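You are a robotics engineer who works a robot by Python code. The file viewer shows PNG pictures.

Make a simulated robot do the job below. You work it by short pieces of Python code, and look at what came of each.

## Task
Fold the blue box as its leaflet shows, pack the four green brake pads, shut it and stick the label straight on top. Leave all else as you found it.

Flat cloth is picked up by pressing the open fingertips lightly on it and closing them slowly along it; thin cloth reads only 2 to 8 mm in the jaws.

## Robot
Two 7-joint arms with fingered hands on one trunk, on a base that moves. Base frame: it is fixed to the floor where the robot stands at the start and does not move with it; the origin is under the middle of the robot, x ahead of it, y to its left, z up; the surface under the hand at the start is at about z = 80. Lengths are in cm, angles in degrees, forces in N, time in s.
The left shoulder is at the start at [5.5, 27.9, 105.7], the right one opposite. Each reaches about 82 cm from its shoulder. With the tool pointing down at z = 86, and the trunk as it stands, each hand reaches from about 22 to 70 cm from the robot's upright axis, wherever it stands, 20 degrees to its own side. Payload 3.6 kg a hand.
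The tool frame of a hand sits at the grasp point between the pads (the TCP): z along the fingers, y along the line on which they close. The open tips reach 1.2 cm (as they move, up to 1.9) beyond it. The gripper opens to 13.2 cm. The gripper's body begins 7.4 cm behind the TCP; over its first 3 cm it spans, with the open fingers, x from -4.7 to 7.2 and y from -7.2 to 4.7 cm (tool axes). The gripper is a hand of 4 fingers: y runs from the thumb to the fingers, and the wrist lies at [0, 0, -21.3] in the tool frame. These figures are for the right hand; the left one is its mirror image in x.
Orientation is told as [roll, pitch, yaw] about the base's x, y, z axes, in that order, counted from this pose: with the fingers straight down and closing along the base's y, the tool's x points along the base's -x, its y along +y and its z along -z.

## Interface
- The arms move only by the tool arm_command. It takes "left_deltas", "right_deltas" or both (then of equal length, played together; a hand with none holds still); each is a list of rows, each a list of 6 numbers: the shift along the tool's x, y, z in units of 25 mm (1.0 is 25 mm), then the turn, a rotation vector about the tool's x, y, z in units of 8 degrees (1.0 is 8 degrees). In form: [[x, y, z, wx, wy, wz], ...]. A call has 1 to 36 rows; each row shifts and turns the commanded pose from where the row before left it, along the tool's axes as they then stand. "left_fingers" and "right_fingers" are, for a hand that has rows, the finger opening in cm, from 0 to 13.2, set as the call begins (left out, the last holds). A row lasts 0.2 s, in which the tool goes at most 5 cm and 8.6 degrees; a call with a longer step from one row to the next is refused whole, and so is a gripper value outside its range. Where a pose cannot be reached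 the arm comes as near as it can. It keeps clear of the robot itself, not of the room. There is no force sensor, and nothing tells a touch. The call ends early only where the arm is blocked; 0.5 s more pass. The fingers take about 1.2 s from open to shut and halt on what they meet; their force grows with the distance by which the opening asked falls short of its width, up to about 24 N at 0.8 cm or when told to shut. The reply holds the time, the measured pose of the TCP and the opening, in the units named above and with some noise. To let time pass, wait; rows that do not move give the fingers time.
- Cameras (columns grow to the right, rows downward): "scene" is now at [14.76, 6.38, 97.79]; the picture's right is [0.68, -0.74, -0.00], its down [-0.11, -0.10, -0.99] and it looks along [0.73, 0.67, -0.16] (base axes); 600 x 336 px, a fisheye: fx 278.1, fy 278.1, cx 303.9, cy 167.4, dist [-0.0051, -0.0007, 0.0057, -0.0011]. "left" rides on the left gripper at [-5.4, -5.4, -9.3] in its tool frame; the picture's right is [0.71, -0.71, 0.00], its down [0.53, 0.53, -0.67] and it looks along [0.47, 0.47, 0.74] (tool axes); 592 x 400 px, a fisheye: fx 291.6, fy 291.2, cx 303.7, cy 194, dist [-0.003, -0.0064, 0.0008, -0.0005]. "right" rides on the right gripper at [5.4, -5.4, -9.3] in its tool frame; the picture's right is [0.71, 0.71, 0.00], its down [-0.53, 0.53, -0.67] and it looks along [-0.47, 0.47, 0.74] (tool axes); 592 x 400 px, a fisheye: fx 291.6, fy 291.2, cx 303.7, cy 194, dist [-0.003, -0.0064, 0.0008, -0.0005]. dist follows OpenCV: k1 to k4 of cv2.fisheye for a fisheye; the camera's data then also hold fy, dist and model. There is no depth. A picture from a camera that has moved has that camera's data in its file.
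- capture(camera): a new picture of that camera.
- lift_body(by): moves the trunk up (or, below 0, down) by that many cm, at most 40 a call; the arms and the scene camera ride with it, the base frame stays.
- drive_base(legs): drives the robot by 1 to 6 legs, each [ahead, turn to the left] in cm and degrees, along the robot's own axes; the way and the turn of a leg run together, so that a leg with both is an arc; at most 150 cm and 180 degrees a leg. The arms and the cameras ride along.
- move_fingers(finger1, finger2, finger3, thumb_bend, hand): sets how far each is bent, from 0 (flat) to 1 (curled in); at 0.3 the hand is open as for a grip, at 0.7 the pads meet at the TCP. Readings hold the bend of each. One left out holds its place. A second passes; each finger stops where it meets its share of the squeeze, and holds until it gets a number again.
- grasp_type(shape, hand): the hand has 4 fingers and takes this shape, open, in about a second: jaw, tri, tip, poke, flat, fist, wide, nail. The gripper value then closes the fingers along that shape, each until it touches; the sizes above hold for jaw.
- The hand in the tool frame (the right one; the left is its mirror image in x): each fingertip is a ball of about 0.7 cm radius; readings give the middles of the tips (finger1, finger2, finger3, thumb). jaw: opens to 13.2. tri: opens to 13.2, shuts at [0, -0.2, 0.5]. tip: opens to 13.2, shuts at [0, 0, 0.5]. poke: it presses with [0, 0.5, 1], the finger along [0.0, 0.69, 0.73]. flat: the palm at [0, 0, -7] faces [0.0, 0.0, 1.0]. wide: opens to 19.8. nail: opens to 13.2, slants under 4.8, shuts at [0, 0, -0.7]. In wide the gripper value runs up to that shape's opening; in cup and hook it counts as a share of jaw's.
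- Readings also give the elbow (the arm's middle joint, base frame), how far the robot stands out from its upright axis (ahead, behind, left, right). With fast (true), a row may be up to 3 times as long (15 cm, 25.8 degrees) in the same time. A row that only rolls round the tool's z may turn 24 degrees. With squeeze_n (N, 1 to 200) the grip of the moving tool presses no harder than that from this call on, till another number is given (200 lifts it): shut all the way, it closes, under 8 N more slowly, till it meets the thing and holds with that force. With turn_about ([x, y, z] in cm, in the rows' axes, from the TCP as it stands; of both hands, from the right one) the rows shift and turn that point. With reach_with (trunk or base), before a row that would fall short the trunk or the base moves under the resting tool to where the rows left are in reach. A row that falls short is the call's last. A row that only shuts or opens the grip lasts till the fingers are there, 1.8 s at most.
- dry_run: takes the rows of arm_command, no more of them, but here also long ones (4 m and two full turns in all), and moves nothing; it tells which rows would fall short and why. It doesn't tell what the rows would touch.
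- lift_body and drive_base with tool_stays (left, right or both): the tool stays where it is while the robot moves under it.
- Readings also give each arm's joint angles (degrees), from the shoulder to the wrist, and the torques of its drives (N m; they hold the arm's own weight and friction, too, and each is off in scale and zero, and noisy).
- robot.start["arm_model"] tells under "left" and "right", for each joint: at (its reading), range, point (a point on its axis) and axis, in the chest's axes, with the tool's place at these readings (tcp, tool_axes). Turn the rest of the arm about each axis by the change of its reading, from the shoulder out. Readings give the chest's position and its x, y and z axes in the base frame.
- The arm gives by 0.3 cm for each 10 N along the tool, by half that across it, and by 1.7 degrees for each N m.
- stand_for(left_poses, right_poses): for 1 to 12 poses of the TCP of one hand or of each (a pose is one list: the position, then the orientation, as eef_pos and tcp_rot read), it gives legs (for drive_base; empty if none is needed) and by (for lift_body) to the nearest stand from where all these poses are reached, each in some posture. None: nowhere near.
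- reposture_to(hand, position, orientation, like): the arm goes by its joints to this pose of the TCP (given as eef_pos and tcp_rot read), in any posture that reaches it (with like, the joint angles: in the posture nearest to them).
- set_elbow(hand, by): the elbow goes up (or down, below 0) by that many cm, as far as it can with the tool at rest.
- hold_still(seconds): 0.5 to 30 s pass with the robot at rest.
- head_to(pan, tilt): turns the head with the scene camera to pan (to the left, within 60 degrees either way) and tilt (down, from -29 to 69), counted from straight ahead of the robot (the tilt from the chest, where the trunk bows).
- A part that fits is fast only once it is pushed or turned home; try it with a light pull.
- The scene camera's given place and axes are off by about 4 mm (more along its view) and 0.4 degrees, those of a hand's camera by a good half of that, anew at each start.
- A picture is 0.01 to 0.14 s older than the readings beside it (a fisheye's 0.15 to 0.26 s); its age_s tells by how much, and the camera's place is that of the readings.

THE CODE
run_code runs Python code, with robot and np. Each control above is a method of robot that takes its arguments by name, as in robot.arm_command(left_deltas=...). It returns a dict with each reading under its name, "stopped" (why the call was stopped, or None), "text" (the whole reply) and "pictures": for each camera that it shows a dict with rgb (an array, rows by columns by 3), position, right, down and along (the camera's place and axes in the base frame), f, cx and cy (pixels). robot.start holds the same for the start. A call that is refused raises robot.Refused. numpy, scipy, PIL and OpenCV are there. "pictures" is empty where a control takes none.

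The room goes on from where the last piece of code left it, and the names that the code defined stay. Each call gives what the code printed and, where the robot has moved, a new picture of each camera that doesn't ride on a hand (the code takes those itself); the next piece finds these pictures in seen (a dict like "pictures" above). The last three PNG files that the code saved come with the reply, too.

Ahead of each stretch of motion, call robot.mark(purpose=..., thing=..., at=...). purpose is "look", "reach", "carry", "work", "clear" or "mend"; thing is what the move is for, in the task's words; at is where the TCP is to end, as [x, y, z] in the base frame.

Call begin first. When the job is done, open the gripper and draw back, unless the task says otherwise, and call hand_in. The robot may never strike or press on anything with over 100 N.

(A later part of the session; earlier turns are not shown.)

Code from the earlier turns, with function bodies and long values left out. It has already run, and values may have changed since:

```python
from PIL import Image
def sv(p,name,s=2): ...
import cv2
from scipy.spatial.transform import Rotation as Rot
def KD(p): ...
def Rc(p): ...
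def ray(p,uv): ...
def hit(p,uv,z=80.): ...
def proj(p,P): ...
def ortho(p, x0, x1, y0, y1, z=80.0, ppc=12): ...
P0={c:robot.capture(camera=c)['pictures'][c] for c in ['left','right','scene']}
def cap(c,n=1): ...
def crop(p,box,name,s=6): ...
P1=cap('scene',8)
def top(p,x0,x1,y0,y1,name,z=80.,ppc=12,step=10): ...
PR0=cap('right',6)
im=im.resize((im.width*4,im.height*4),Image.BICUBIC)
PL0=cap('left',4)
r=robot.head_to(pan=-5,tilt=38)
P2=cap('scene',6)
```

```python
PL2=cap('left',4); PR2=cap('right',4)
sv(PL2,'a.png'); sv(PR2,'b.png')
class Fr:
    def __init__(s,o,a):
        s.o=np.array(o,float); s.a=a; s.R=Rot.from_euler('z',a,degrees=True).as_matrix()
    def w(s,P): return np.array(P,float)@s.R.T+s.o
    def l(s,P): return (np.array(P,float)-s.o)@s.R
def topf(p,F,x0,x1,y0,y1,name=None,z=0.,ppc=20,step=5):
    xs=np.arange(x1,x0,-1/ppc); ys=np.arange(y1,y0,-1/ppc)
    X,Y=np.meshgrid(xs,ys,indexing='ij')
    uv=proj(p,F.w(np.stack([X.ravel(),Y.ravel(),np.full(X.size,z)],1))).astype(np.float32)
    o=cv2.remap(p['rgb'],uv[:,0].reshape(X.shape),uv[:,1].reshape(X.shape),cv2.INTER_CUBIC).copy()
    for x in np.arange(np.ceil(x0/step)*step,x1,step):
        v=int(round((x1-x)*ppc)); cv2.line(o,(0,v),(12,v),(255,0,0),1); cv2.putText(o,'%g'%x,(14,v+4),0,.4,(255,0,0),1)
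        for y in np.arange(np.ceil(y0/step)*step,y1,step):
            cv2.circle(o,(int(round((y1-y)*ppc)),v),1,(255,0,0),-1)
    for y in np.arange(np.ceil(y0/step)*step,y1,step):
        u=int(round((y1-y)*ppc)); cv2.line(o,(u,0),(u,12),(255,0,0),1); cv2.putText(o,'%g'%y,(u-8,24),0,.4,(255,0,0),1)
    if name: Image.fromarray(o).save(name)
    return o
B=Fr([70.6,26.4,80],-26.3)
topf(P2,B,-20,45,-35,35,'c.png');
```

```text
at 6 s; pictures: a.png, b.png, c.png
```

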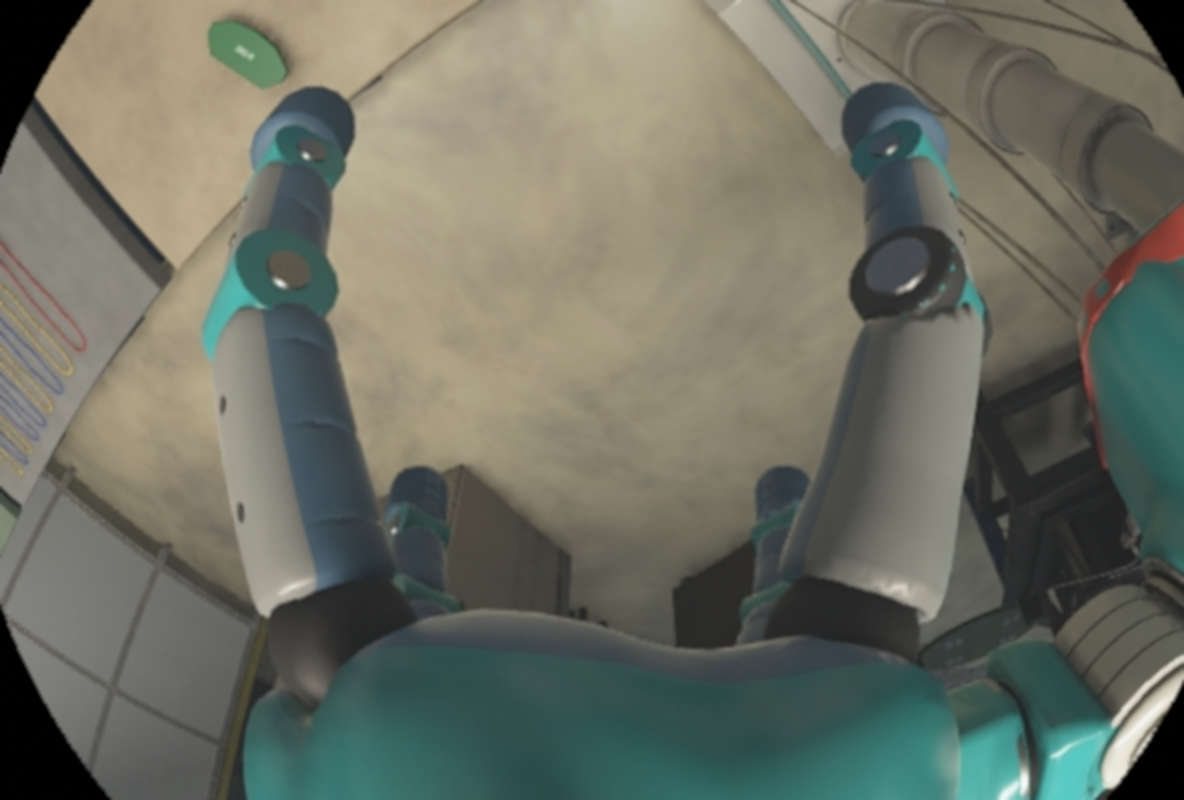

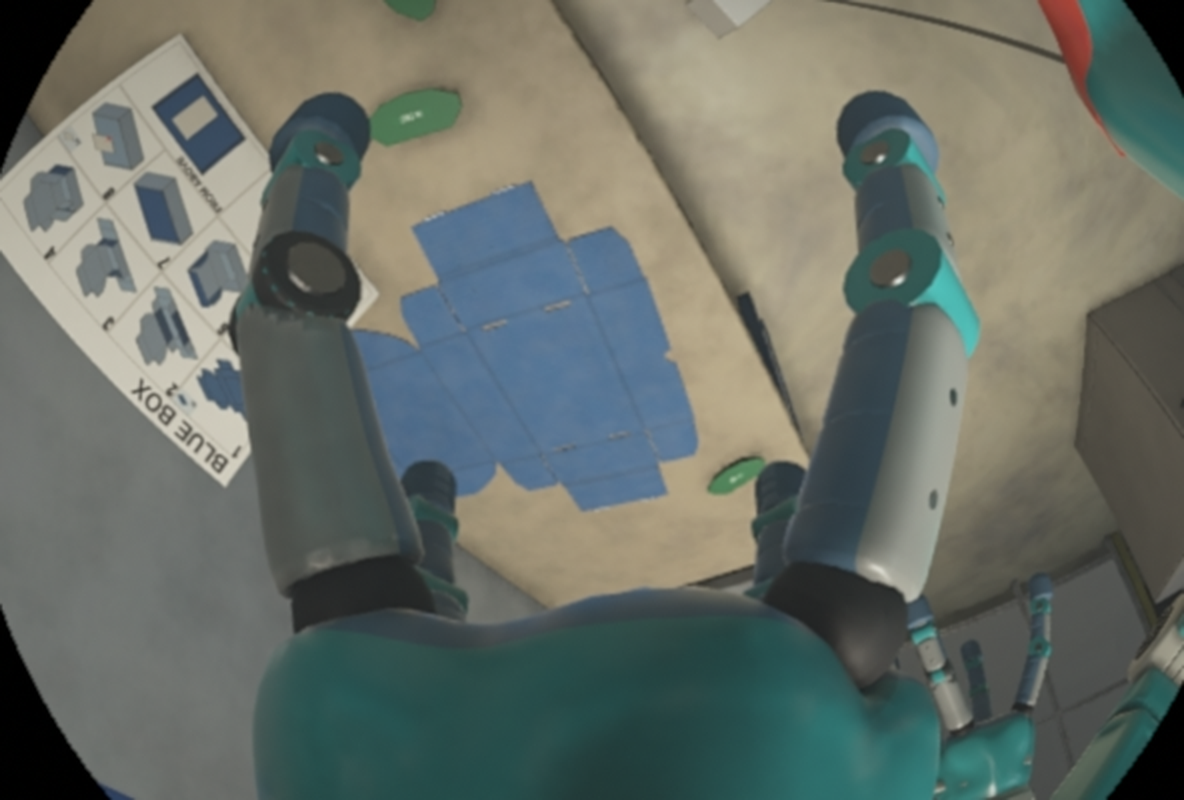

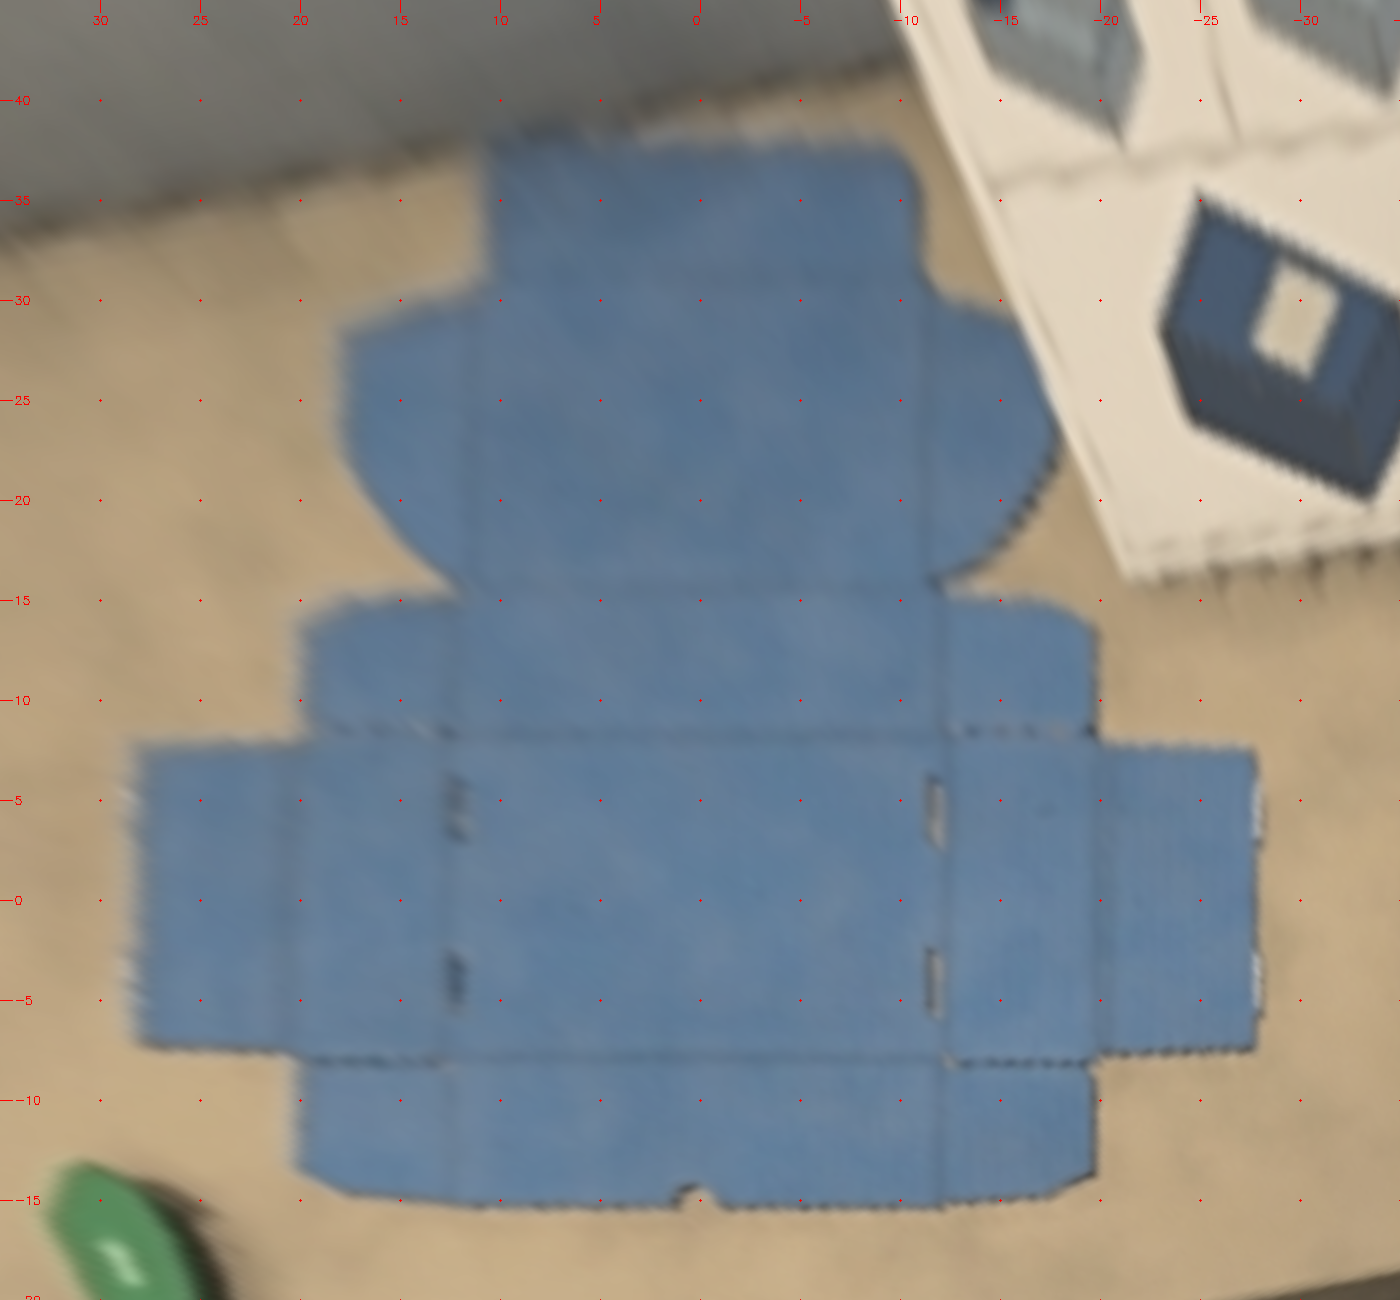

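```python
def tri(obs):
    A=np.zeros((3,3)); b=np.zeros(3)
    for p,uv in obs:
        d=ray(p,uv)[0]; d/=np.linalg.norm(d); M=np.eye(3)-np.outer(d,d); A+=M; b+=M@p['position']
    X=np.linalg.solve(A,b)
    return X,[float(np.round(np.linalg.norm(proj(p,X)[0]-uv),1)) for p,uv in obs]
print(tri([(PR0,(747/2,55/2)),(PR2,(720/2,38/2))]), tri([(PR0,(768/2,44/2)),(PR2,(737/2,29/2))]))
for z in (5,15,25,35): print(z,hit(PR0,[(747/2,55/2),(768/2,44/2)],z),hit(PL0,[(727/2,8/2),(745/2,30/2),(1003/2,163/2)],z))
E=hit(P2,[(42/3,577/3),(1693/3,868/3),(600/3,787/3),(1200/3,870/3),(362/3,294/3),(1443/3,374/3)])
print(E)
print(np.degrees(np.arctan2(E[0,0]-E[1,0],E[0,1]-E[1,1])))
crop(PL0,(340,0,592,200),'a.png',5)
crop(P2,(0,150,600,336),'b.png',3)
```

```text
(array([24.31, 21.71, 10.64]), [1.0, 0.8]) (array([20.28, 22.16, 12.13]), [1.0, 0.8])
5 [[23.64 23.13  5.  ]
 [19.23 23.98  5.  ]] [[ 23.58  21.28   5.  ]
 [ 18.54  21.53   5.  ]
 [-37.06  -8.27   5.  ]]
15 [[24.24 20.43 15.  ]
 [20.24 21.21 15.  ]] [[ 25.47  22.16  15.  ]
 [ 20.92  22.39  15.  ]
 [-29.32  -4.54  15.  ]]
25 [[24.84 17.73 25.  ]
 [21.25 18.43 25.  ]] [[ 27.36  23.04  25.  ]
 [ 23.29  23.25  25.  ]
 [-21.58  -0.81  25.  ]]
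35 [[25.44 15.03 35.  ]
 [22.26 15.65 35.  ]] [[ 29.25  23.93  35.  ]
 [ 25.67  24.11  35.  ]
 [-13.85   2.93  35.  ]]
[[ 61.36  88.02  80.  ]
 [ 23.4  -52.42  80.  ]
 [ 41.69  14.78  80.  ]
 [ 33.73 -17.47  80.  ]
 [123.76  72.77  80.  ]
 [ 84.99 -68.9   80.  ]]
15.124761060260752
at 6 s; pictures: a.png, b.png
```

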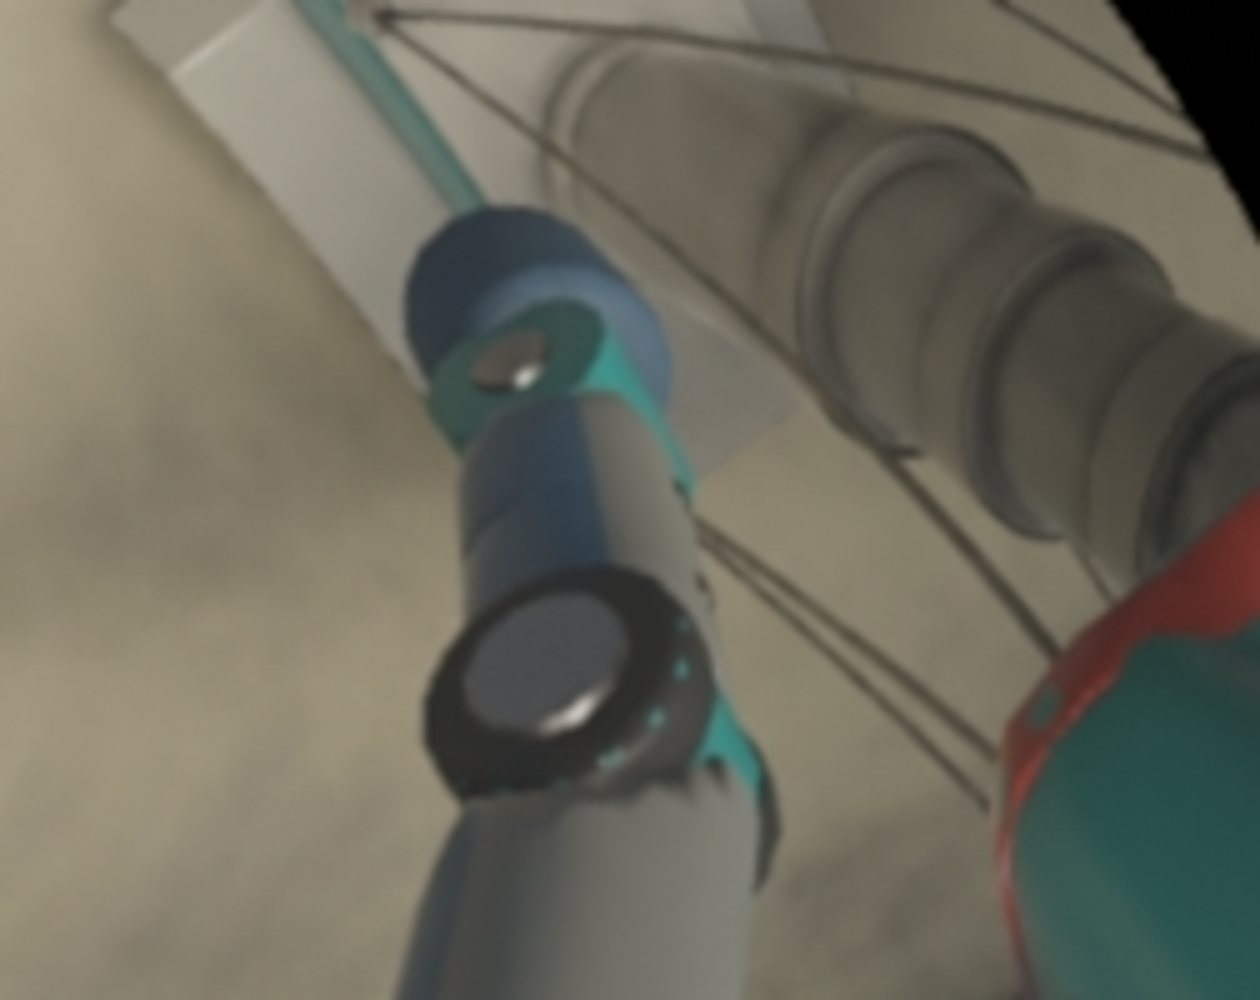

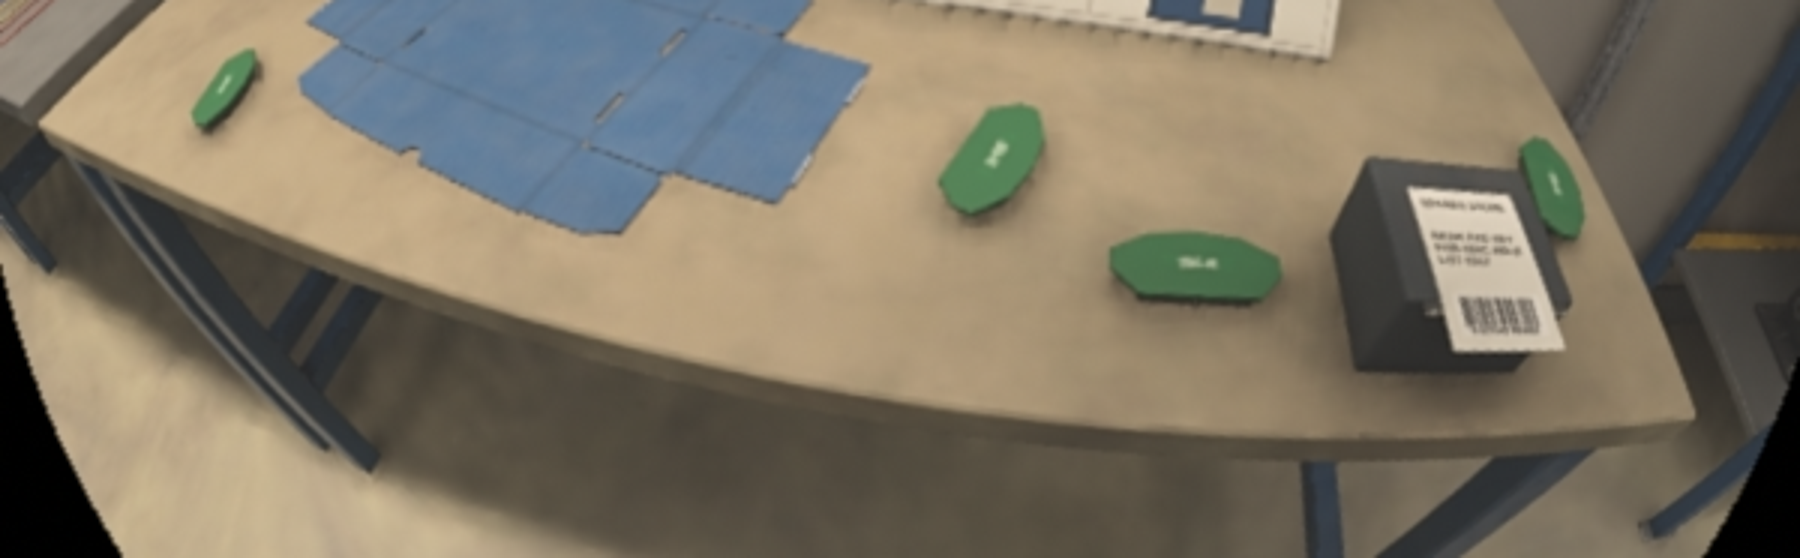

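```python
from scipy.optimize import least_squares
AM=robot.start['arm_model']
def rotm(ax,deg):
    ax=np.array(ax,float); return Rot.from_rotvec(ax/np.linalg.norm(ax)*np.radians(deg)).as_matrix()
def _rod(a,t):
    K=np.array([[0,-a[2],a[1]],[a[2],0,-a[0]],[-a[1],a[0],0]]); return np.eye(3)+np.sin(t)*K+(1-np.cos(t))*K@K
for h in AM:
    AM[h]['ax']=[np.array(a)/np.linalg.norm(a) for a in AM[h]['axis']]; AM[h]['pt']=np.array(AM[h]['point'],float)
def fk(h,q,full=False):
    m=AM[h]; R=np.eye(3); t=np.zeros(3); pts=[];axs=[]
    for i in range(7):
        pts.append(R@m['pt'][i]+t); axs.append(R@m['ax'][i])
        Ri=_rod(m['ax'][i],np.radians(q[i]-m['at'][i])); t=t+R@(m['pt'][i]-Ri@m['pt'][i]); R=R@Ri
    p=R@np.array(m['tcp'])+t; Rt=R@np.array(m['tool_axes']).T
    return (p,Rt,np.array(pts),np.array(axs)) if full else (p,Rt)
R0=np.diag([-1.,1,-1])
def rpy2R(rpy): return Rot.from_euler('xyz',rpy,degrees=True).as_matrix()@R0
def R2rpy(R): return Rot.from_matrix(R@R0.T).as_euler('xyz',degrees=True)
def ik(h,p,R,q0,margin=3,reg=0.003):
    m=AM[h]; lo=np.array(m['range'])[:,0]+margin; hi=np.array(m['range'])[:,1]-margin
    q=np.clip(np.array(q0,float),lo,hi)
    for it in range(80):
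        pp,RR,pts,axs=fk(h,q,True)
        e=np.r_[p-pp,Rot.from_matrix(R@RR.T).as_rotvec()*20]
        if np.linalg.norm(e)<0.02: break
        J=np.vstack([np.cross(axs,pp-pts).T,axs.T*20])
        free=np.ones(7,bool)
        for k in range(3):
            Jf=J*free; dq=np.degrees(Jf.T@np.linalg.solve(Jf@Jf.T+2*np.eye(6),e))
            bad=((q<=lo+1e-6)&(dq<0))|((q>=hi-1e-6)&(dq>0))
            if not bad.any(): break
            free&=~bad
        dq*=min(1,12/max(np.abs(dq).max(),1e-9)); q=np.clip(q+dq,lo,hi)
    return q,np.linalg.norm(e)
last=r
def chest(r): return np.array(r['chest position']),np.array(r['chest axes']).T
c,Rch=chest(r)
for h in ['left','right']:
    p,R=fk(h,r[h+'_joint angles']); print(c+Rch@p,r[h+'_eef_pos'],R2rpy(Rch@R))
for zc in (105,112,120,130):
    for y in (-28,-12,0,10):
        ok=[x for x in range(16,80,2) if ik('right',np.array([x,y,82.-zc]),R0,AM['right']['at'])[1]<0.1]
        print(zc,y,ok[0] if ok else None,ok[-1] if ok else None,len(ok))
```

```text
[ 37.85  35.98 125.68] [37.89, 35.96, 125.51] [ 0.01  0.   -0.06]
[ 35.4   -0.36 129.12] [35.4, -0.39, 128.98] [ 0.05  0.04 -0.12]
105 -28 30 64 18
105 -12 24 62 20
105 0 16 56 21
105 10 16 50 18
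112 -28 28 62 18
112 -12 22 60 20
112 0 16 56 21
112 10 16 48 17
120 -28 22 60 20
120 -12 16 58 22
120 0 16 54 20
120 10 16 46 16
130 -28 16 56 21
130 -12 16 54 20
130 0 16 48 17
130 10 16 40 13
at 6 s; pictures: none, as the robot has not moved
```

```python
robot.mark(purpose='reach',thing='blue box',at=[53.5,26.6,129])
r=robot.drive_base(legs=[[0,61.8],[41.1,0],[0,-76.9]])
print(r['stopped'],r['robot x, y, heading'])
r=robot.head_to(pan=0,tilt=50)
print(r['text'])
T=Fr(np.array([0.9655,-0.2605,0])*36.3+np.array([0.2605,0.9655,0])*40+[0,0,80],-15.1)
P3=cap('scene',6)
sv(P3,'a.png',3)
topf(P3,T,-8,68,-45,45,'b.png',ppc=16);
```

```text
None [19.63, 39.05, -14.8]
time: 17.0
left_eef_pos: [65.77, 63.71, 125.6]
left_tcp_rot: [0.0, 0.2, -15.2]
left_gripper_width: 13.19
left_shape: jaw
left_bend: [0.3, 0.3, 0.3, 0.3]
left_fingertips: [[-7.36, 0.03, 0.5], [0.01, 7.34, 0.51], [7.36, -0.05, 0.45], [0.02, -7.31, 0.5]]
left_joint angles: [62.4, 77.1, -29.3, 112.9, -76.2, 115.3, -37.1]
left_joint torques: [10.21, 7.5, 4.15, 0.06, 0.08, -0.03, -0.09]
left_elbow: [53.43, 86.4, 134.07]
right_eef_pos: [54.0, 29.22, 129.01]
right_tcp_rot: [0.1, 0.0, -15.3]
right_gripper_width: 13.2
right_shape: jaw
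right_bend: [0.3, 0.3, 0.3, 0.3]
right_fingertips: [[7.23, 0.04, 0.51], [0.01, 7.27, 0.55], [-7.25, 0.01, 0.49], [0.01, -7.28, 0.45]]
right_joint angles: [95.9, 21.9, -47.2, 94.4, 99.8, -115.2, 5.5]
right_joint torques: [12.78, 3.43, 3.72, -0.7, -0.02, -0.14, 0.13]
right_elbow: [46.52, 4.3, 137.51]
trunk travel left (down, up): [-58.2, 9.3]
robot x, y, heading: [19.63, 39.06, -14.9]
stands out: [45.9, 26.1, 62.0, 34.9]
chest position: [19.91, 38.81, 130.45]
chest axes: [[0.9651, -0.2619, -0.0029], [0.2619, 0.9651, -0.0001], [0.0028, -0.0007, 1.0]]
head pan, tilt: [0.0, 50.1]
at 17 s; pictures: scene, a.png, b.png
```

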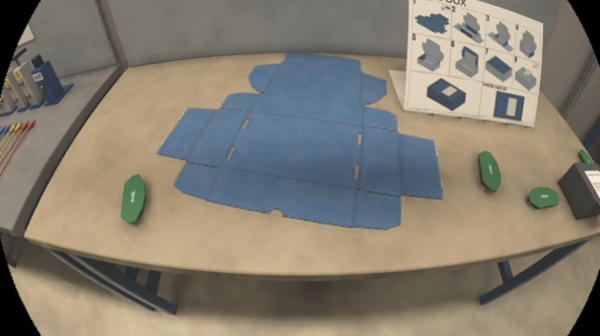

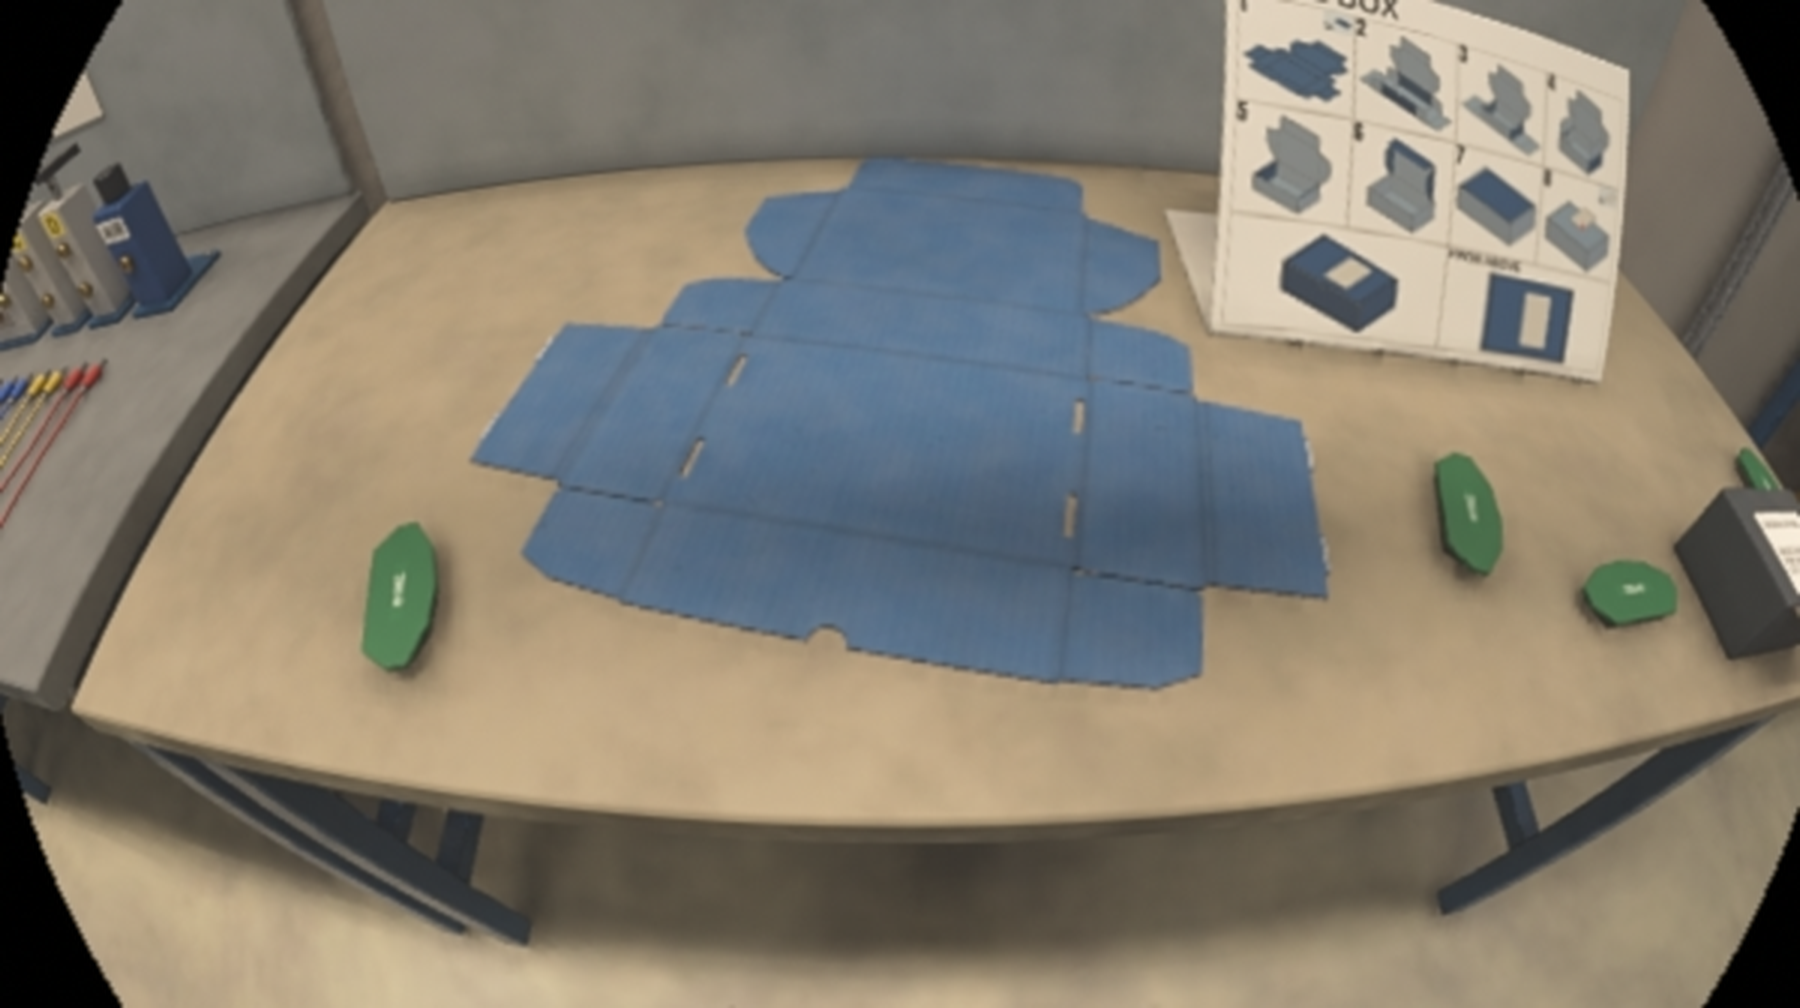

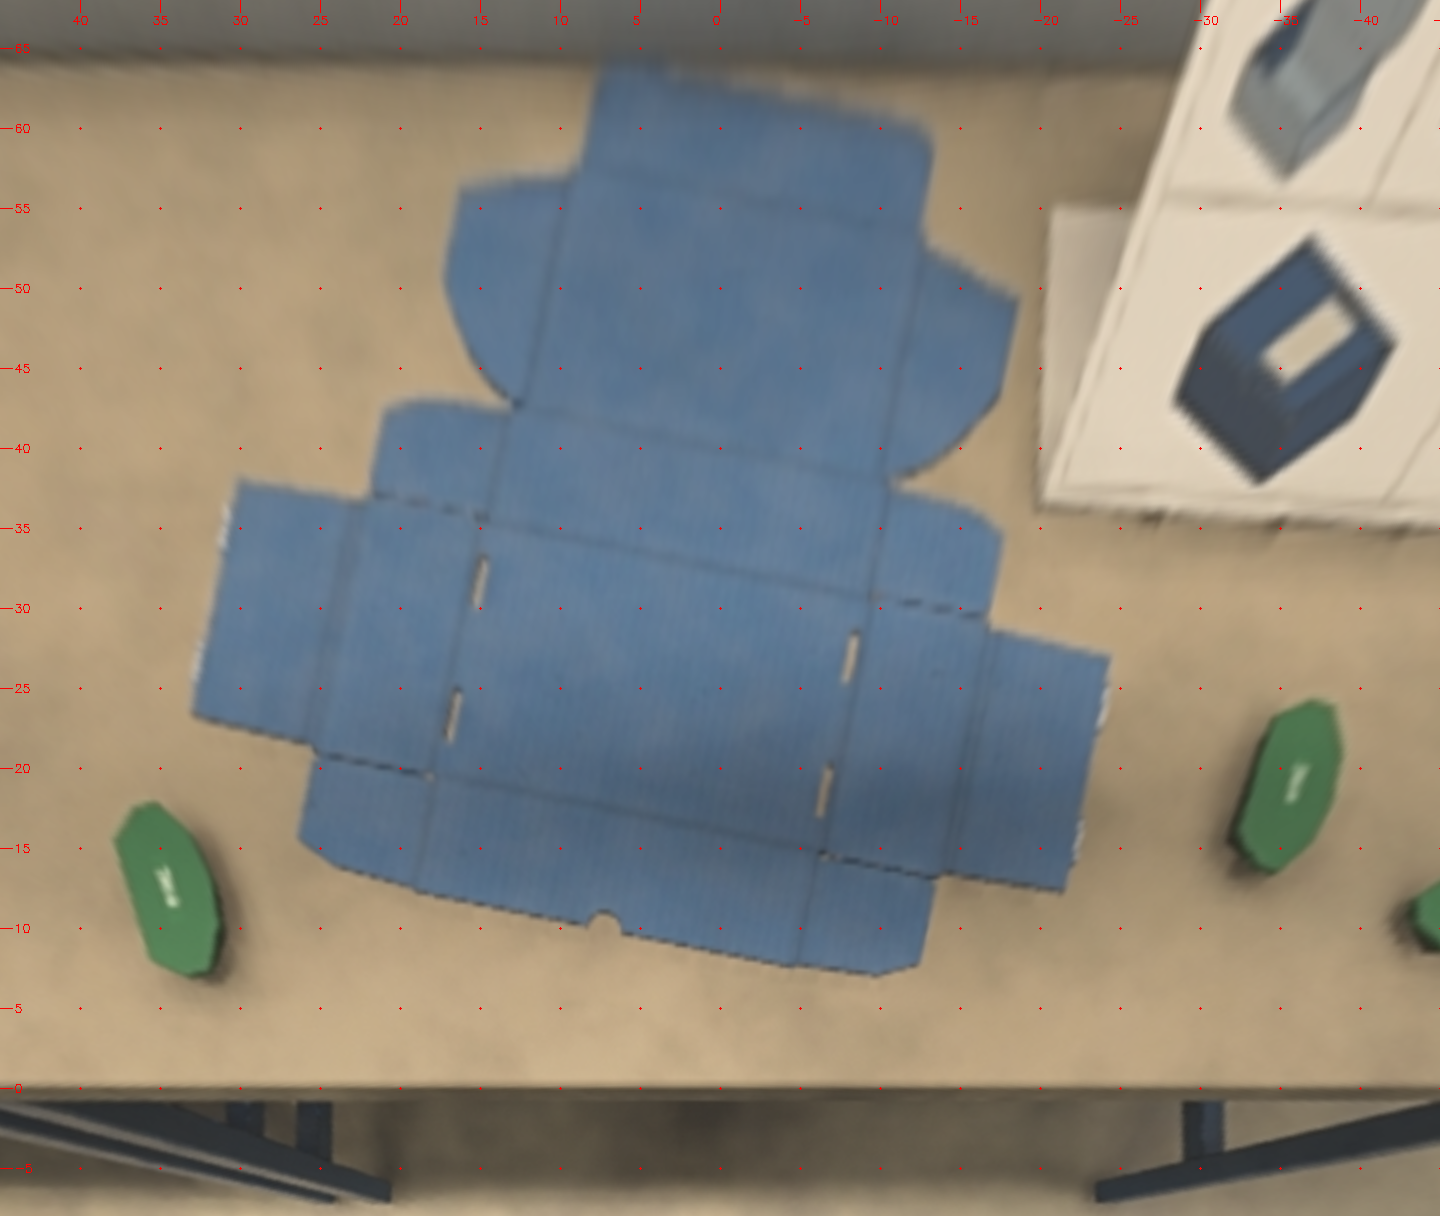

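```python
from scipy.spatial.transform import Slerp
CMD={}; LAST={}
def meas(r,h):
    return T.l(r[h+'_eef_pos']), T.R.T@rpy2R(r[h+'_tcp_rot'])
def sync(r,hs=('left','right')):
    for h in hs: CMD[h]=meas(r,h)
def upd(r):
    global LAST
    LAST=r; return r
def ori(yaw=0,tilt=0,az=0):
    """yaw about the tool axis, then tilt the fingers from straight down toward azimuth az (T frame)"""
    ax=[np.sin(np.radians(az)),-np.cos(np.radians(az)),0]
    return rotm(ax,tilt)@rotm([0,0,1],yaw)@R0
def tips(r,h):
    p,R=meas(r,h); return np.array(r[h+'_fingertips'])@R.T+p
def rep(r,hs=('left','right')):
    print('t',r['time'],'stopped:',r['stopped'],'chest z',r['chest position'][2])
    for h in hs:
        p,R=meas(r,h); cp,cR=CMD[h]
        print(' ',h,'pos',p,'err',p-cp,'rot err',np.degrees(Rot.from_matrix(R@cR.T).as_rotvec()),'w',r[h+'_gripper_width'],'q',np.array(r[h+'_joint angles']).round(0),'tau',np.array(r[h+'_joint torques']),'elb',T.l(r[h+'_elbow']))
def dense(start,wps,step,astep,n=None,ease=True):
    """poses along waypoints (polyline), about step cm / astep deg a row"""
    P=[start]+list(wps)
    L=[max(np.linalg.norm(P[i+1][0]-P[i][0])/step,np.degrees(Rot.from_matrix(P[i+1][1]@P[i][1].T).magnitude())/astep,1e-6) for i in range(len(P)-1)]
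    S=np.r_[0,np.cumsum(L)]
    if n is None: return int(np.ceil(S[-1]-1e-3))
    sl=Slerp(S,Rot.from_matrix([p[1] for p in P])); pos=np.array([p[0] for p in P],float)
    out=[]
    for k in range(1,n+1):
        s=min(S[-1]*k/n,S[-1]); out.append((np.array([np.interp(s,S,pos[:,j]) for j in range(3)]),sl(s).as_matrix()))
    return out
def torows(start,poses):
    rows=[]; p,R=start
    for p2,R2 in poses:
        rows.append([float(v) for v in np.r_[R.T@(p2-p)/2.5,np.degrees(Rot.from_matrix(R.T@R2).as_rotvec())/8]]); p,R=p2,R2
    return rows
def plan(L=None,R=None,step=3.5,astep=7,n=None):
    W={h:[(np.array(p,float),Rm) for p,Rm in w] for h,w in (('left',L),('right',R)) if w is not None}
    if n is None: n=max(1,max(dense(CMD[h],w,step,astep) for h,w in W.items()))
    return {h:dense(CMD[h],w,step,astep,n) for h,w in W.items()}
def dry(L=None,R=None,**k):
    D=plan(L,R,**k); 
    if len(next(iter(D.values())))>36: D=plan(L,R,**dict(k,n=36))
    r=robot.dry_run(**{h+'_deltas':torows(CMD[h],d) for h,d in D.items()}); print(r['text'][:900]); return r
def play(D,lf=None,rf=None,show=True,**kw):
    n=len(next(iter(D.values())))
    for i in range(0,n,36):
        a={h+'_deltas':torows(CMD[h],d[i:i+36]) for h,d in D.items()}
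        if lf is not None and i==0: a['left_fingers']=lf
        if rf is not None and i==0: a['right_fingers']=rf
        r=upd(robot.arm_command(**a,**kw))
        for h,d in D.items(): CMD[h]=d[i:i+36][-1]
        if r['stopped']:
            print('STOPPED',r['text'][:600]); break
    if show: rep(r)
    return r
def go(L=None,R=None,lf=None,rf=None,step=3.5,astep=7,n=None,show=True,**kw):
    return play(plan(L,R,step,astep,n),lf,rf,show,**kw)
def mark(purpose,thing,at): robot.mark(purpose=purpose,thing=thing,at=[float(round(v,1)) for v in T.w(at)])
upd(r); sync(r); print(CMD)
B0=Fr([25.2,4.3,0],-11.3)
Rt=[(B0.w([0,-3,6]),ori(45-11.3))]
Lt=[([8,14,18],ori(-90))]
dry(Lt,Rt)
```

```text
{'left': (array([10.6 , 38.64, 45.6 ]), array([[-1.,  0., -0.],
       [ 0.,  1.,  0.],
       [ 0.,  0., -1.]])), 'right': (array([ 8.22,  2.28, 49.01]), array([[-1.,  0.,  0.],
       [ 0.,  1.,  0.],
       [-0.,  0., -1.]]))}
every row is in reach
left fingertips at the last pose, as now bent (base frame): [[55.0, 33.5, 97.6], [63.9, 38.7, 97.6], [58.7, 47.6, 97.6], [49.8, 42.5, 97.6]]
right fingertips at the last pose, as now bent (base frame): [[62.5, 21.7, 85.7], [67.1, 30.9, 85.7], [76.2, 26.4, 85.7], [71.7, 17.1, 85.7]]
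at 17 s; pictures: scene
```

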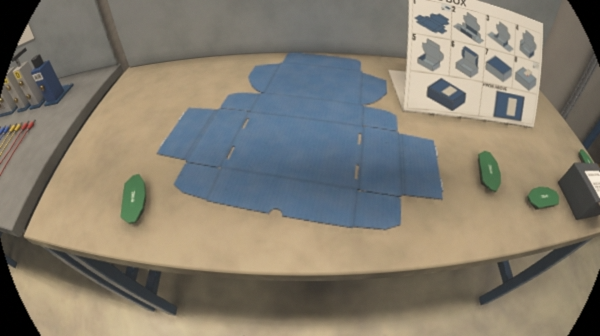

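```python
Rt=[(B0.w([0,-3,6]),ori(45-11.3))]
Lt=[([3,23,15],ori(-90))]
mark('reach','blue box',Rt[0][0])
r=upd(robot.lift_body(by=-7))
r=upd(robot.grasp_type(shape='nail',hand='left')); sync(r)
print(r['left_fingertips'],r['left_bend'])
r=go(Lt,Rt,lf=4.5,rf=8,step=4)
print(r['left_fingertips'],r['left_bend'],r['right_fingertips'],r['right_bend'])
P=cap('scene',4); PL=cap('left',3); PR=cap('right',3)
sv(P,'a.png',3); sv(PL,'b.png'); sv(PR,'c.png')
```

```text
[[-9.53, -0.09, -0.79], [0.01, 7.34, 0.51], [9.53, 0.04, -0.88], [0.02, -7.31, 0.5]] [0.07, 0.3, 0.07, 0.23]
t 23.2 stopped: None chest z 123.52
  left pos [ 2.95 22.93 15.39] err [-0.05 -0.07  0.39] rot err [ 0.1 -0.2  0.1] w 4.73 q [  53.   55.  -62.  135. -108.   95.  -93.] tau [11.06  4.7   3.9   2.25  0.1   0.15 -0.08] elb [-1.81 51.54 35.08]
  right pos [24.52  1.29  6.16] err [-0.09 -0.07  0.16] rot err [ 0.03 -0.22 -0.1 ] w 7.91 q [ 75.   8. -79.  48.  79. -75. -69.] tau [15.1   2.92  2.86  0.36 -0.06 -0.17  0.11] elb [  6.44 -19.88  35.38]
[[-9.63, 0.02, -0.99], [0.04, 2.96, -0.64], [9.64, -0.01, -0.99], [0.0, -2.93, -0.69]] [0.05, 0.6, 0.05, 0.49] [[4.59, 0.06, 0.56], [-0.05, 4.52, 0.4], [-4.56, -0.02, 0.55], [0.05, -4.75, 0.5]] [0.46, 0.46, 0.46, 0.46]
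at 23 s; pictures: scene, a.png, b.png, c.png
```

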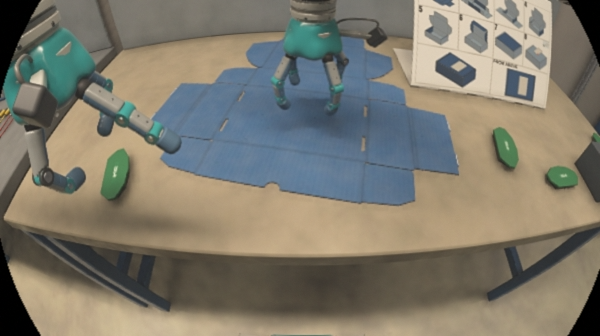

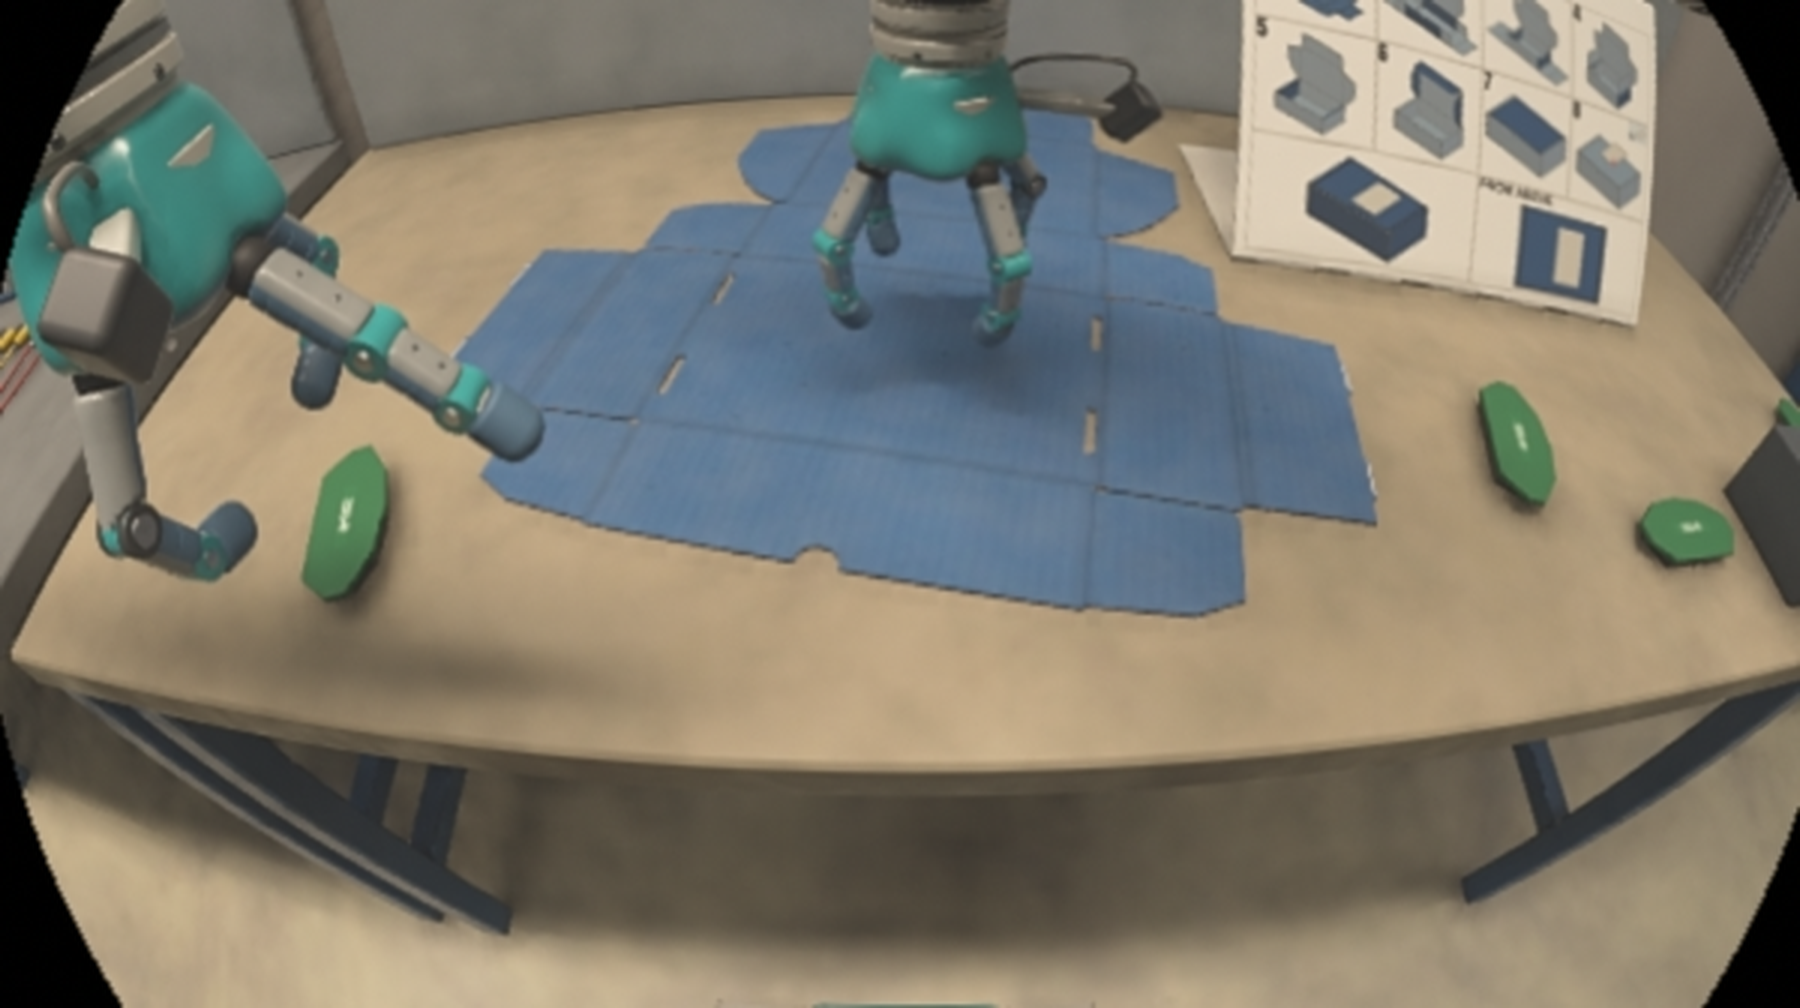

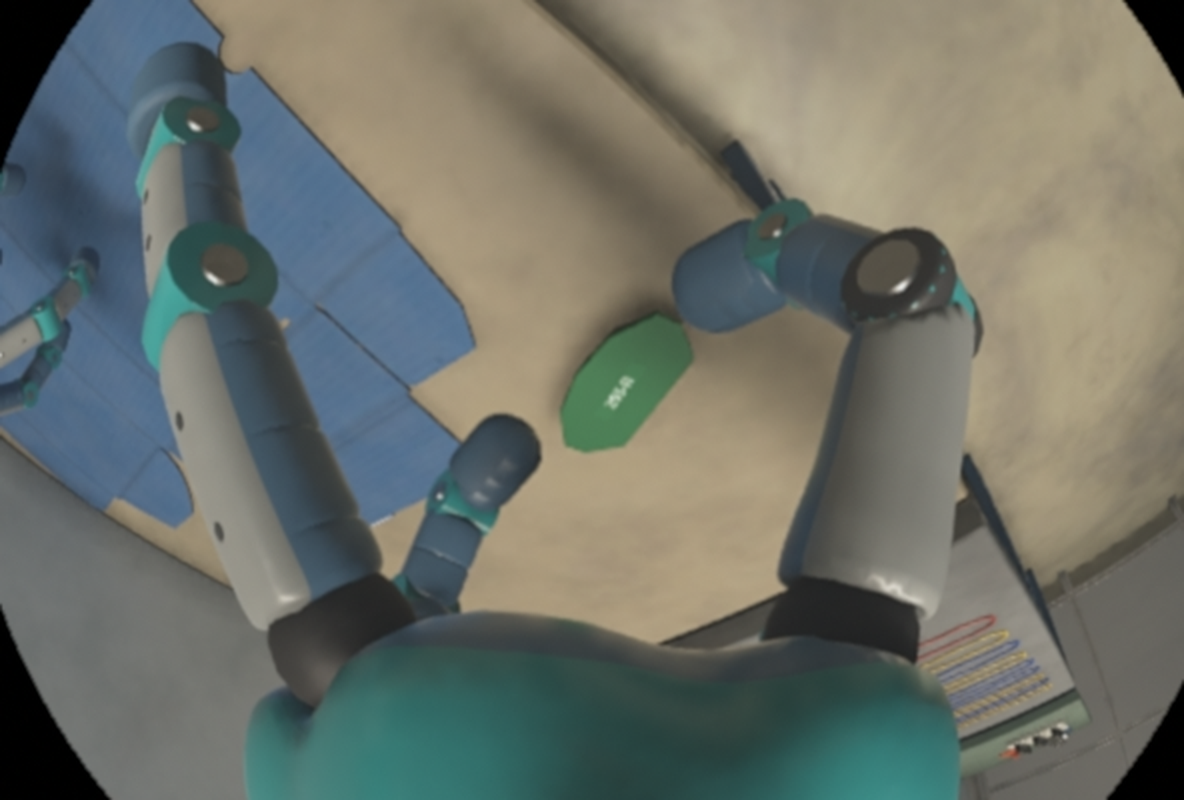

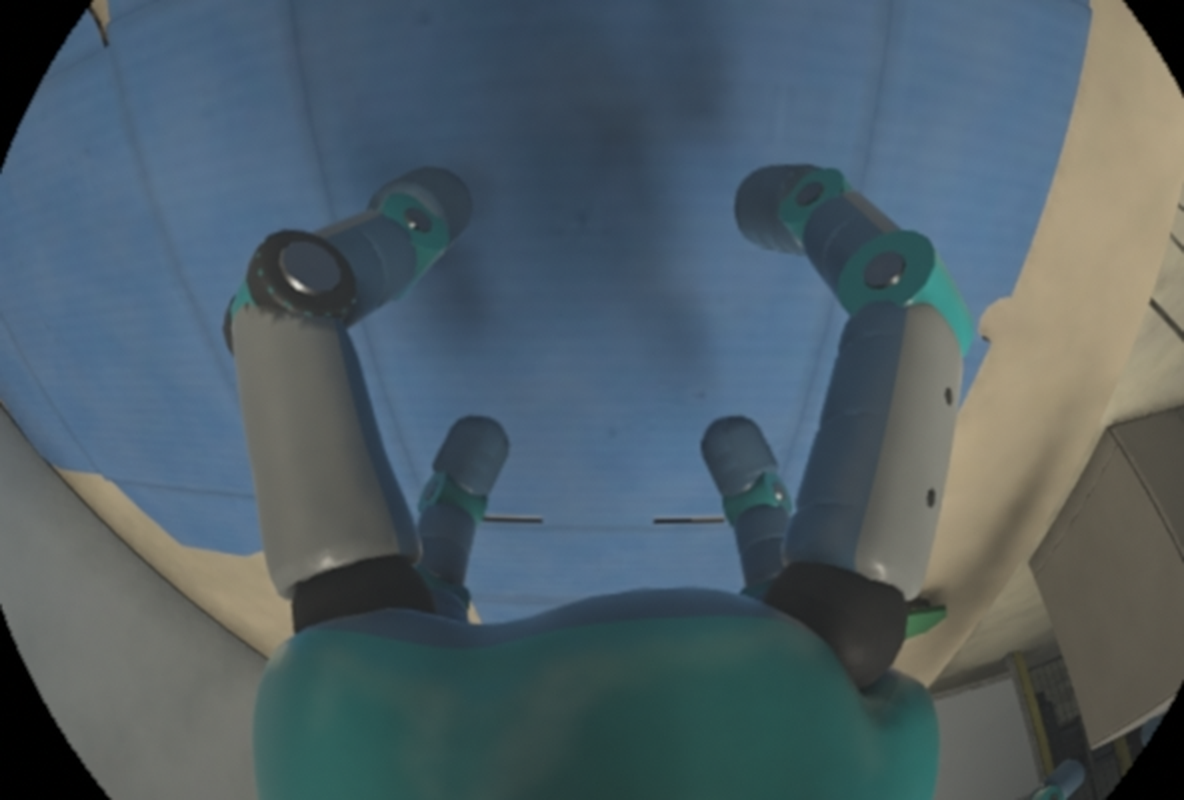

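```python
def plane_img(p,o,ex,ey,a0,a1,b0,b1,ppc=60,step=1,name=None):
    # columns along ex from a0..a1, rows along ey from b0..b1
    A,Bm=np.meshgrid(np.arange(a0,a1,1/ppc),np.arange(b0,b1,1/ppc))
    Pw=np.array(o)+A.reshape(-1,1)*np.array(ex)+Bm.reshape(-1,1)*np.array(ey)
    uv=proj(p,Pw).astype(np.float32)
    o_=cv2.remap(p['rgb'],uv[:,0].reshape(A.shape),uv[:,1].reshape(A.shape),cv2.INTER_CUBIC).copy()
    if step:
        for a in np.arange(np.ceil(a0/step)*step,a1,step):
            u=int(round((a-a0)*ppc)); cv2.putText(o_,'%g'%a,(u-6,12),0,.4,(255,0,0),1)
            for b in np.arange(np.ceil(b0/step)*step,b1,step):
                cv2.circle(o_,(u,int(round((b-b0)*ppc))),1,(255,0,0),-1)
        for b in np.arange(np.ceil(b0/step)*step,b1,step):
            cv2.putText(o_,'%g'%b,(2,int(round((b-b0)*ppc))+4),0,.4,(255,0,0),1)
    if name: Image.fromarray(o_).save(name)
    return o_
pw=np.array(LAST['left_eef_pos']); Rw=rpy2R(LAST['left_tcp_rot'])
plane_img(PL,pw,Rw[:,1],Rw[:,2],-9,9,-9,3,name='a.png');
plane_img(PL,pw-0.7*Rw[:,0],Rw[:,1],Rw[:,2],-9,9,-9,3,name='b.png');
B0w=Fr(T.w(B0.o),T.a+B0.a)
a=topf(PR,B0w,-18,18,-20,20,ppc=20); b=topf(P,B0w,-18,18,-20,20,ppc=20)
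Image.fromarray(np.hstack([a,b])).save('c.png')
```

```text
at 23 s; pictures: a.png, b.png, c.png
```

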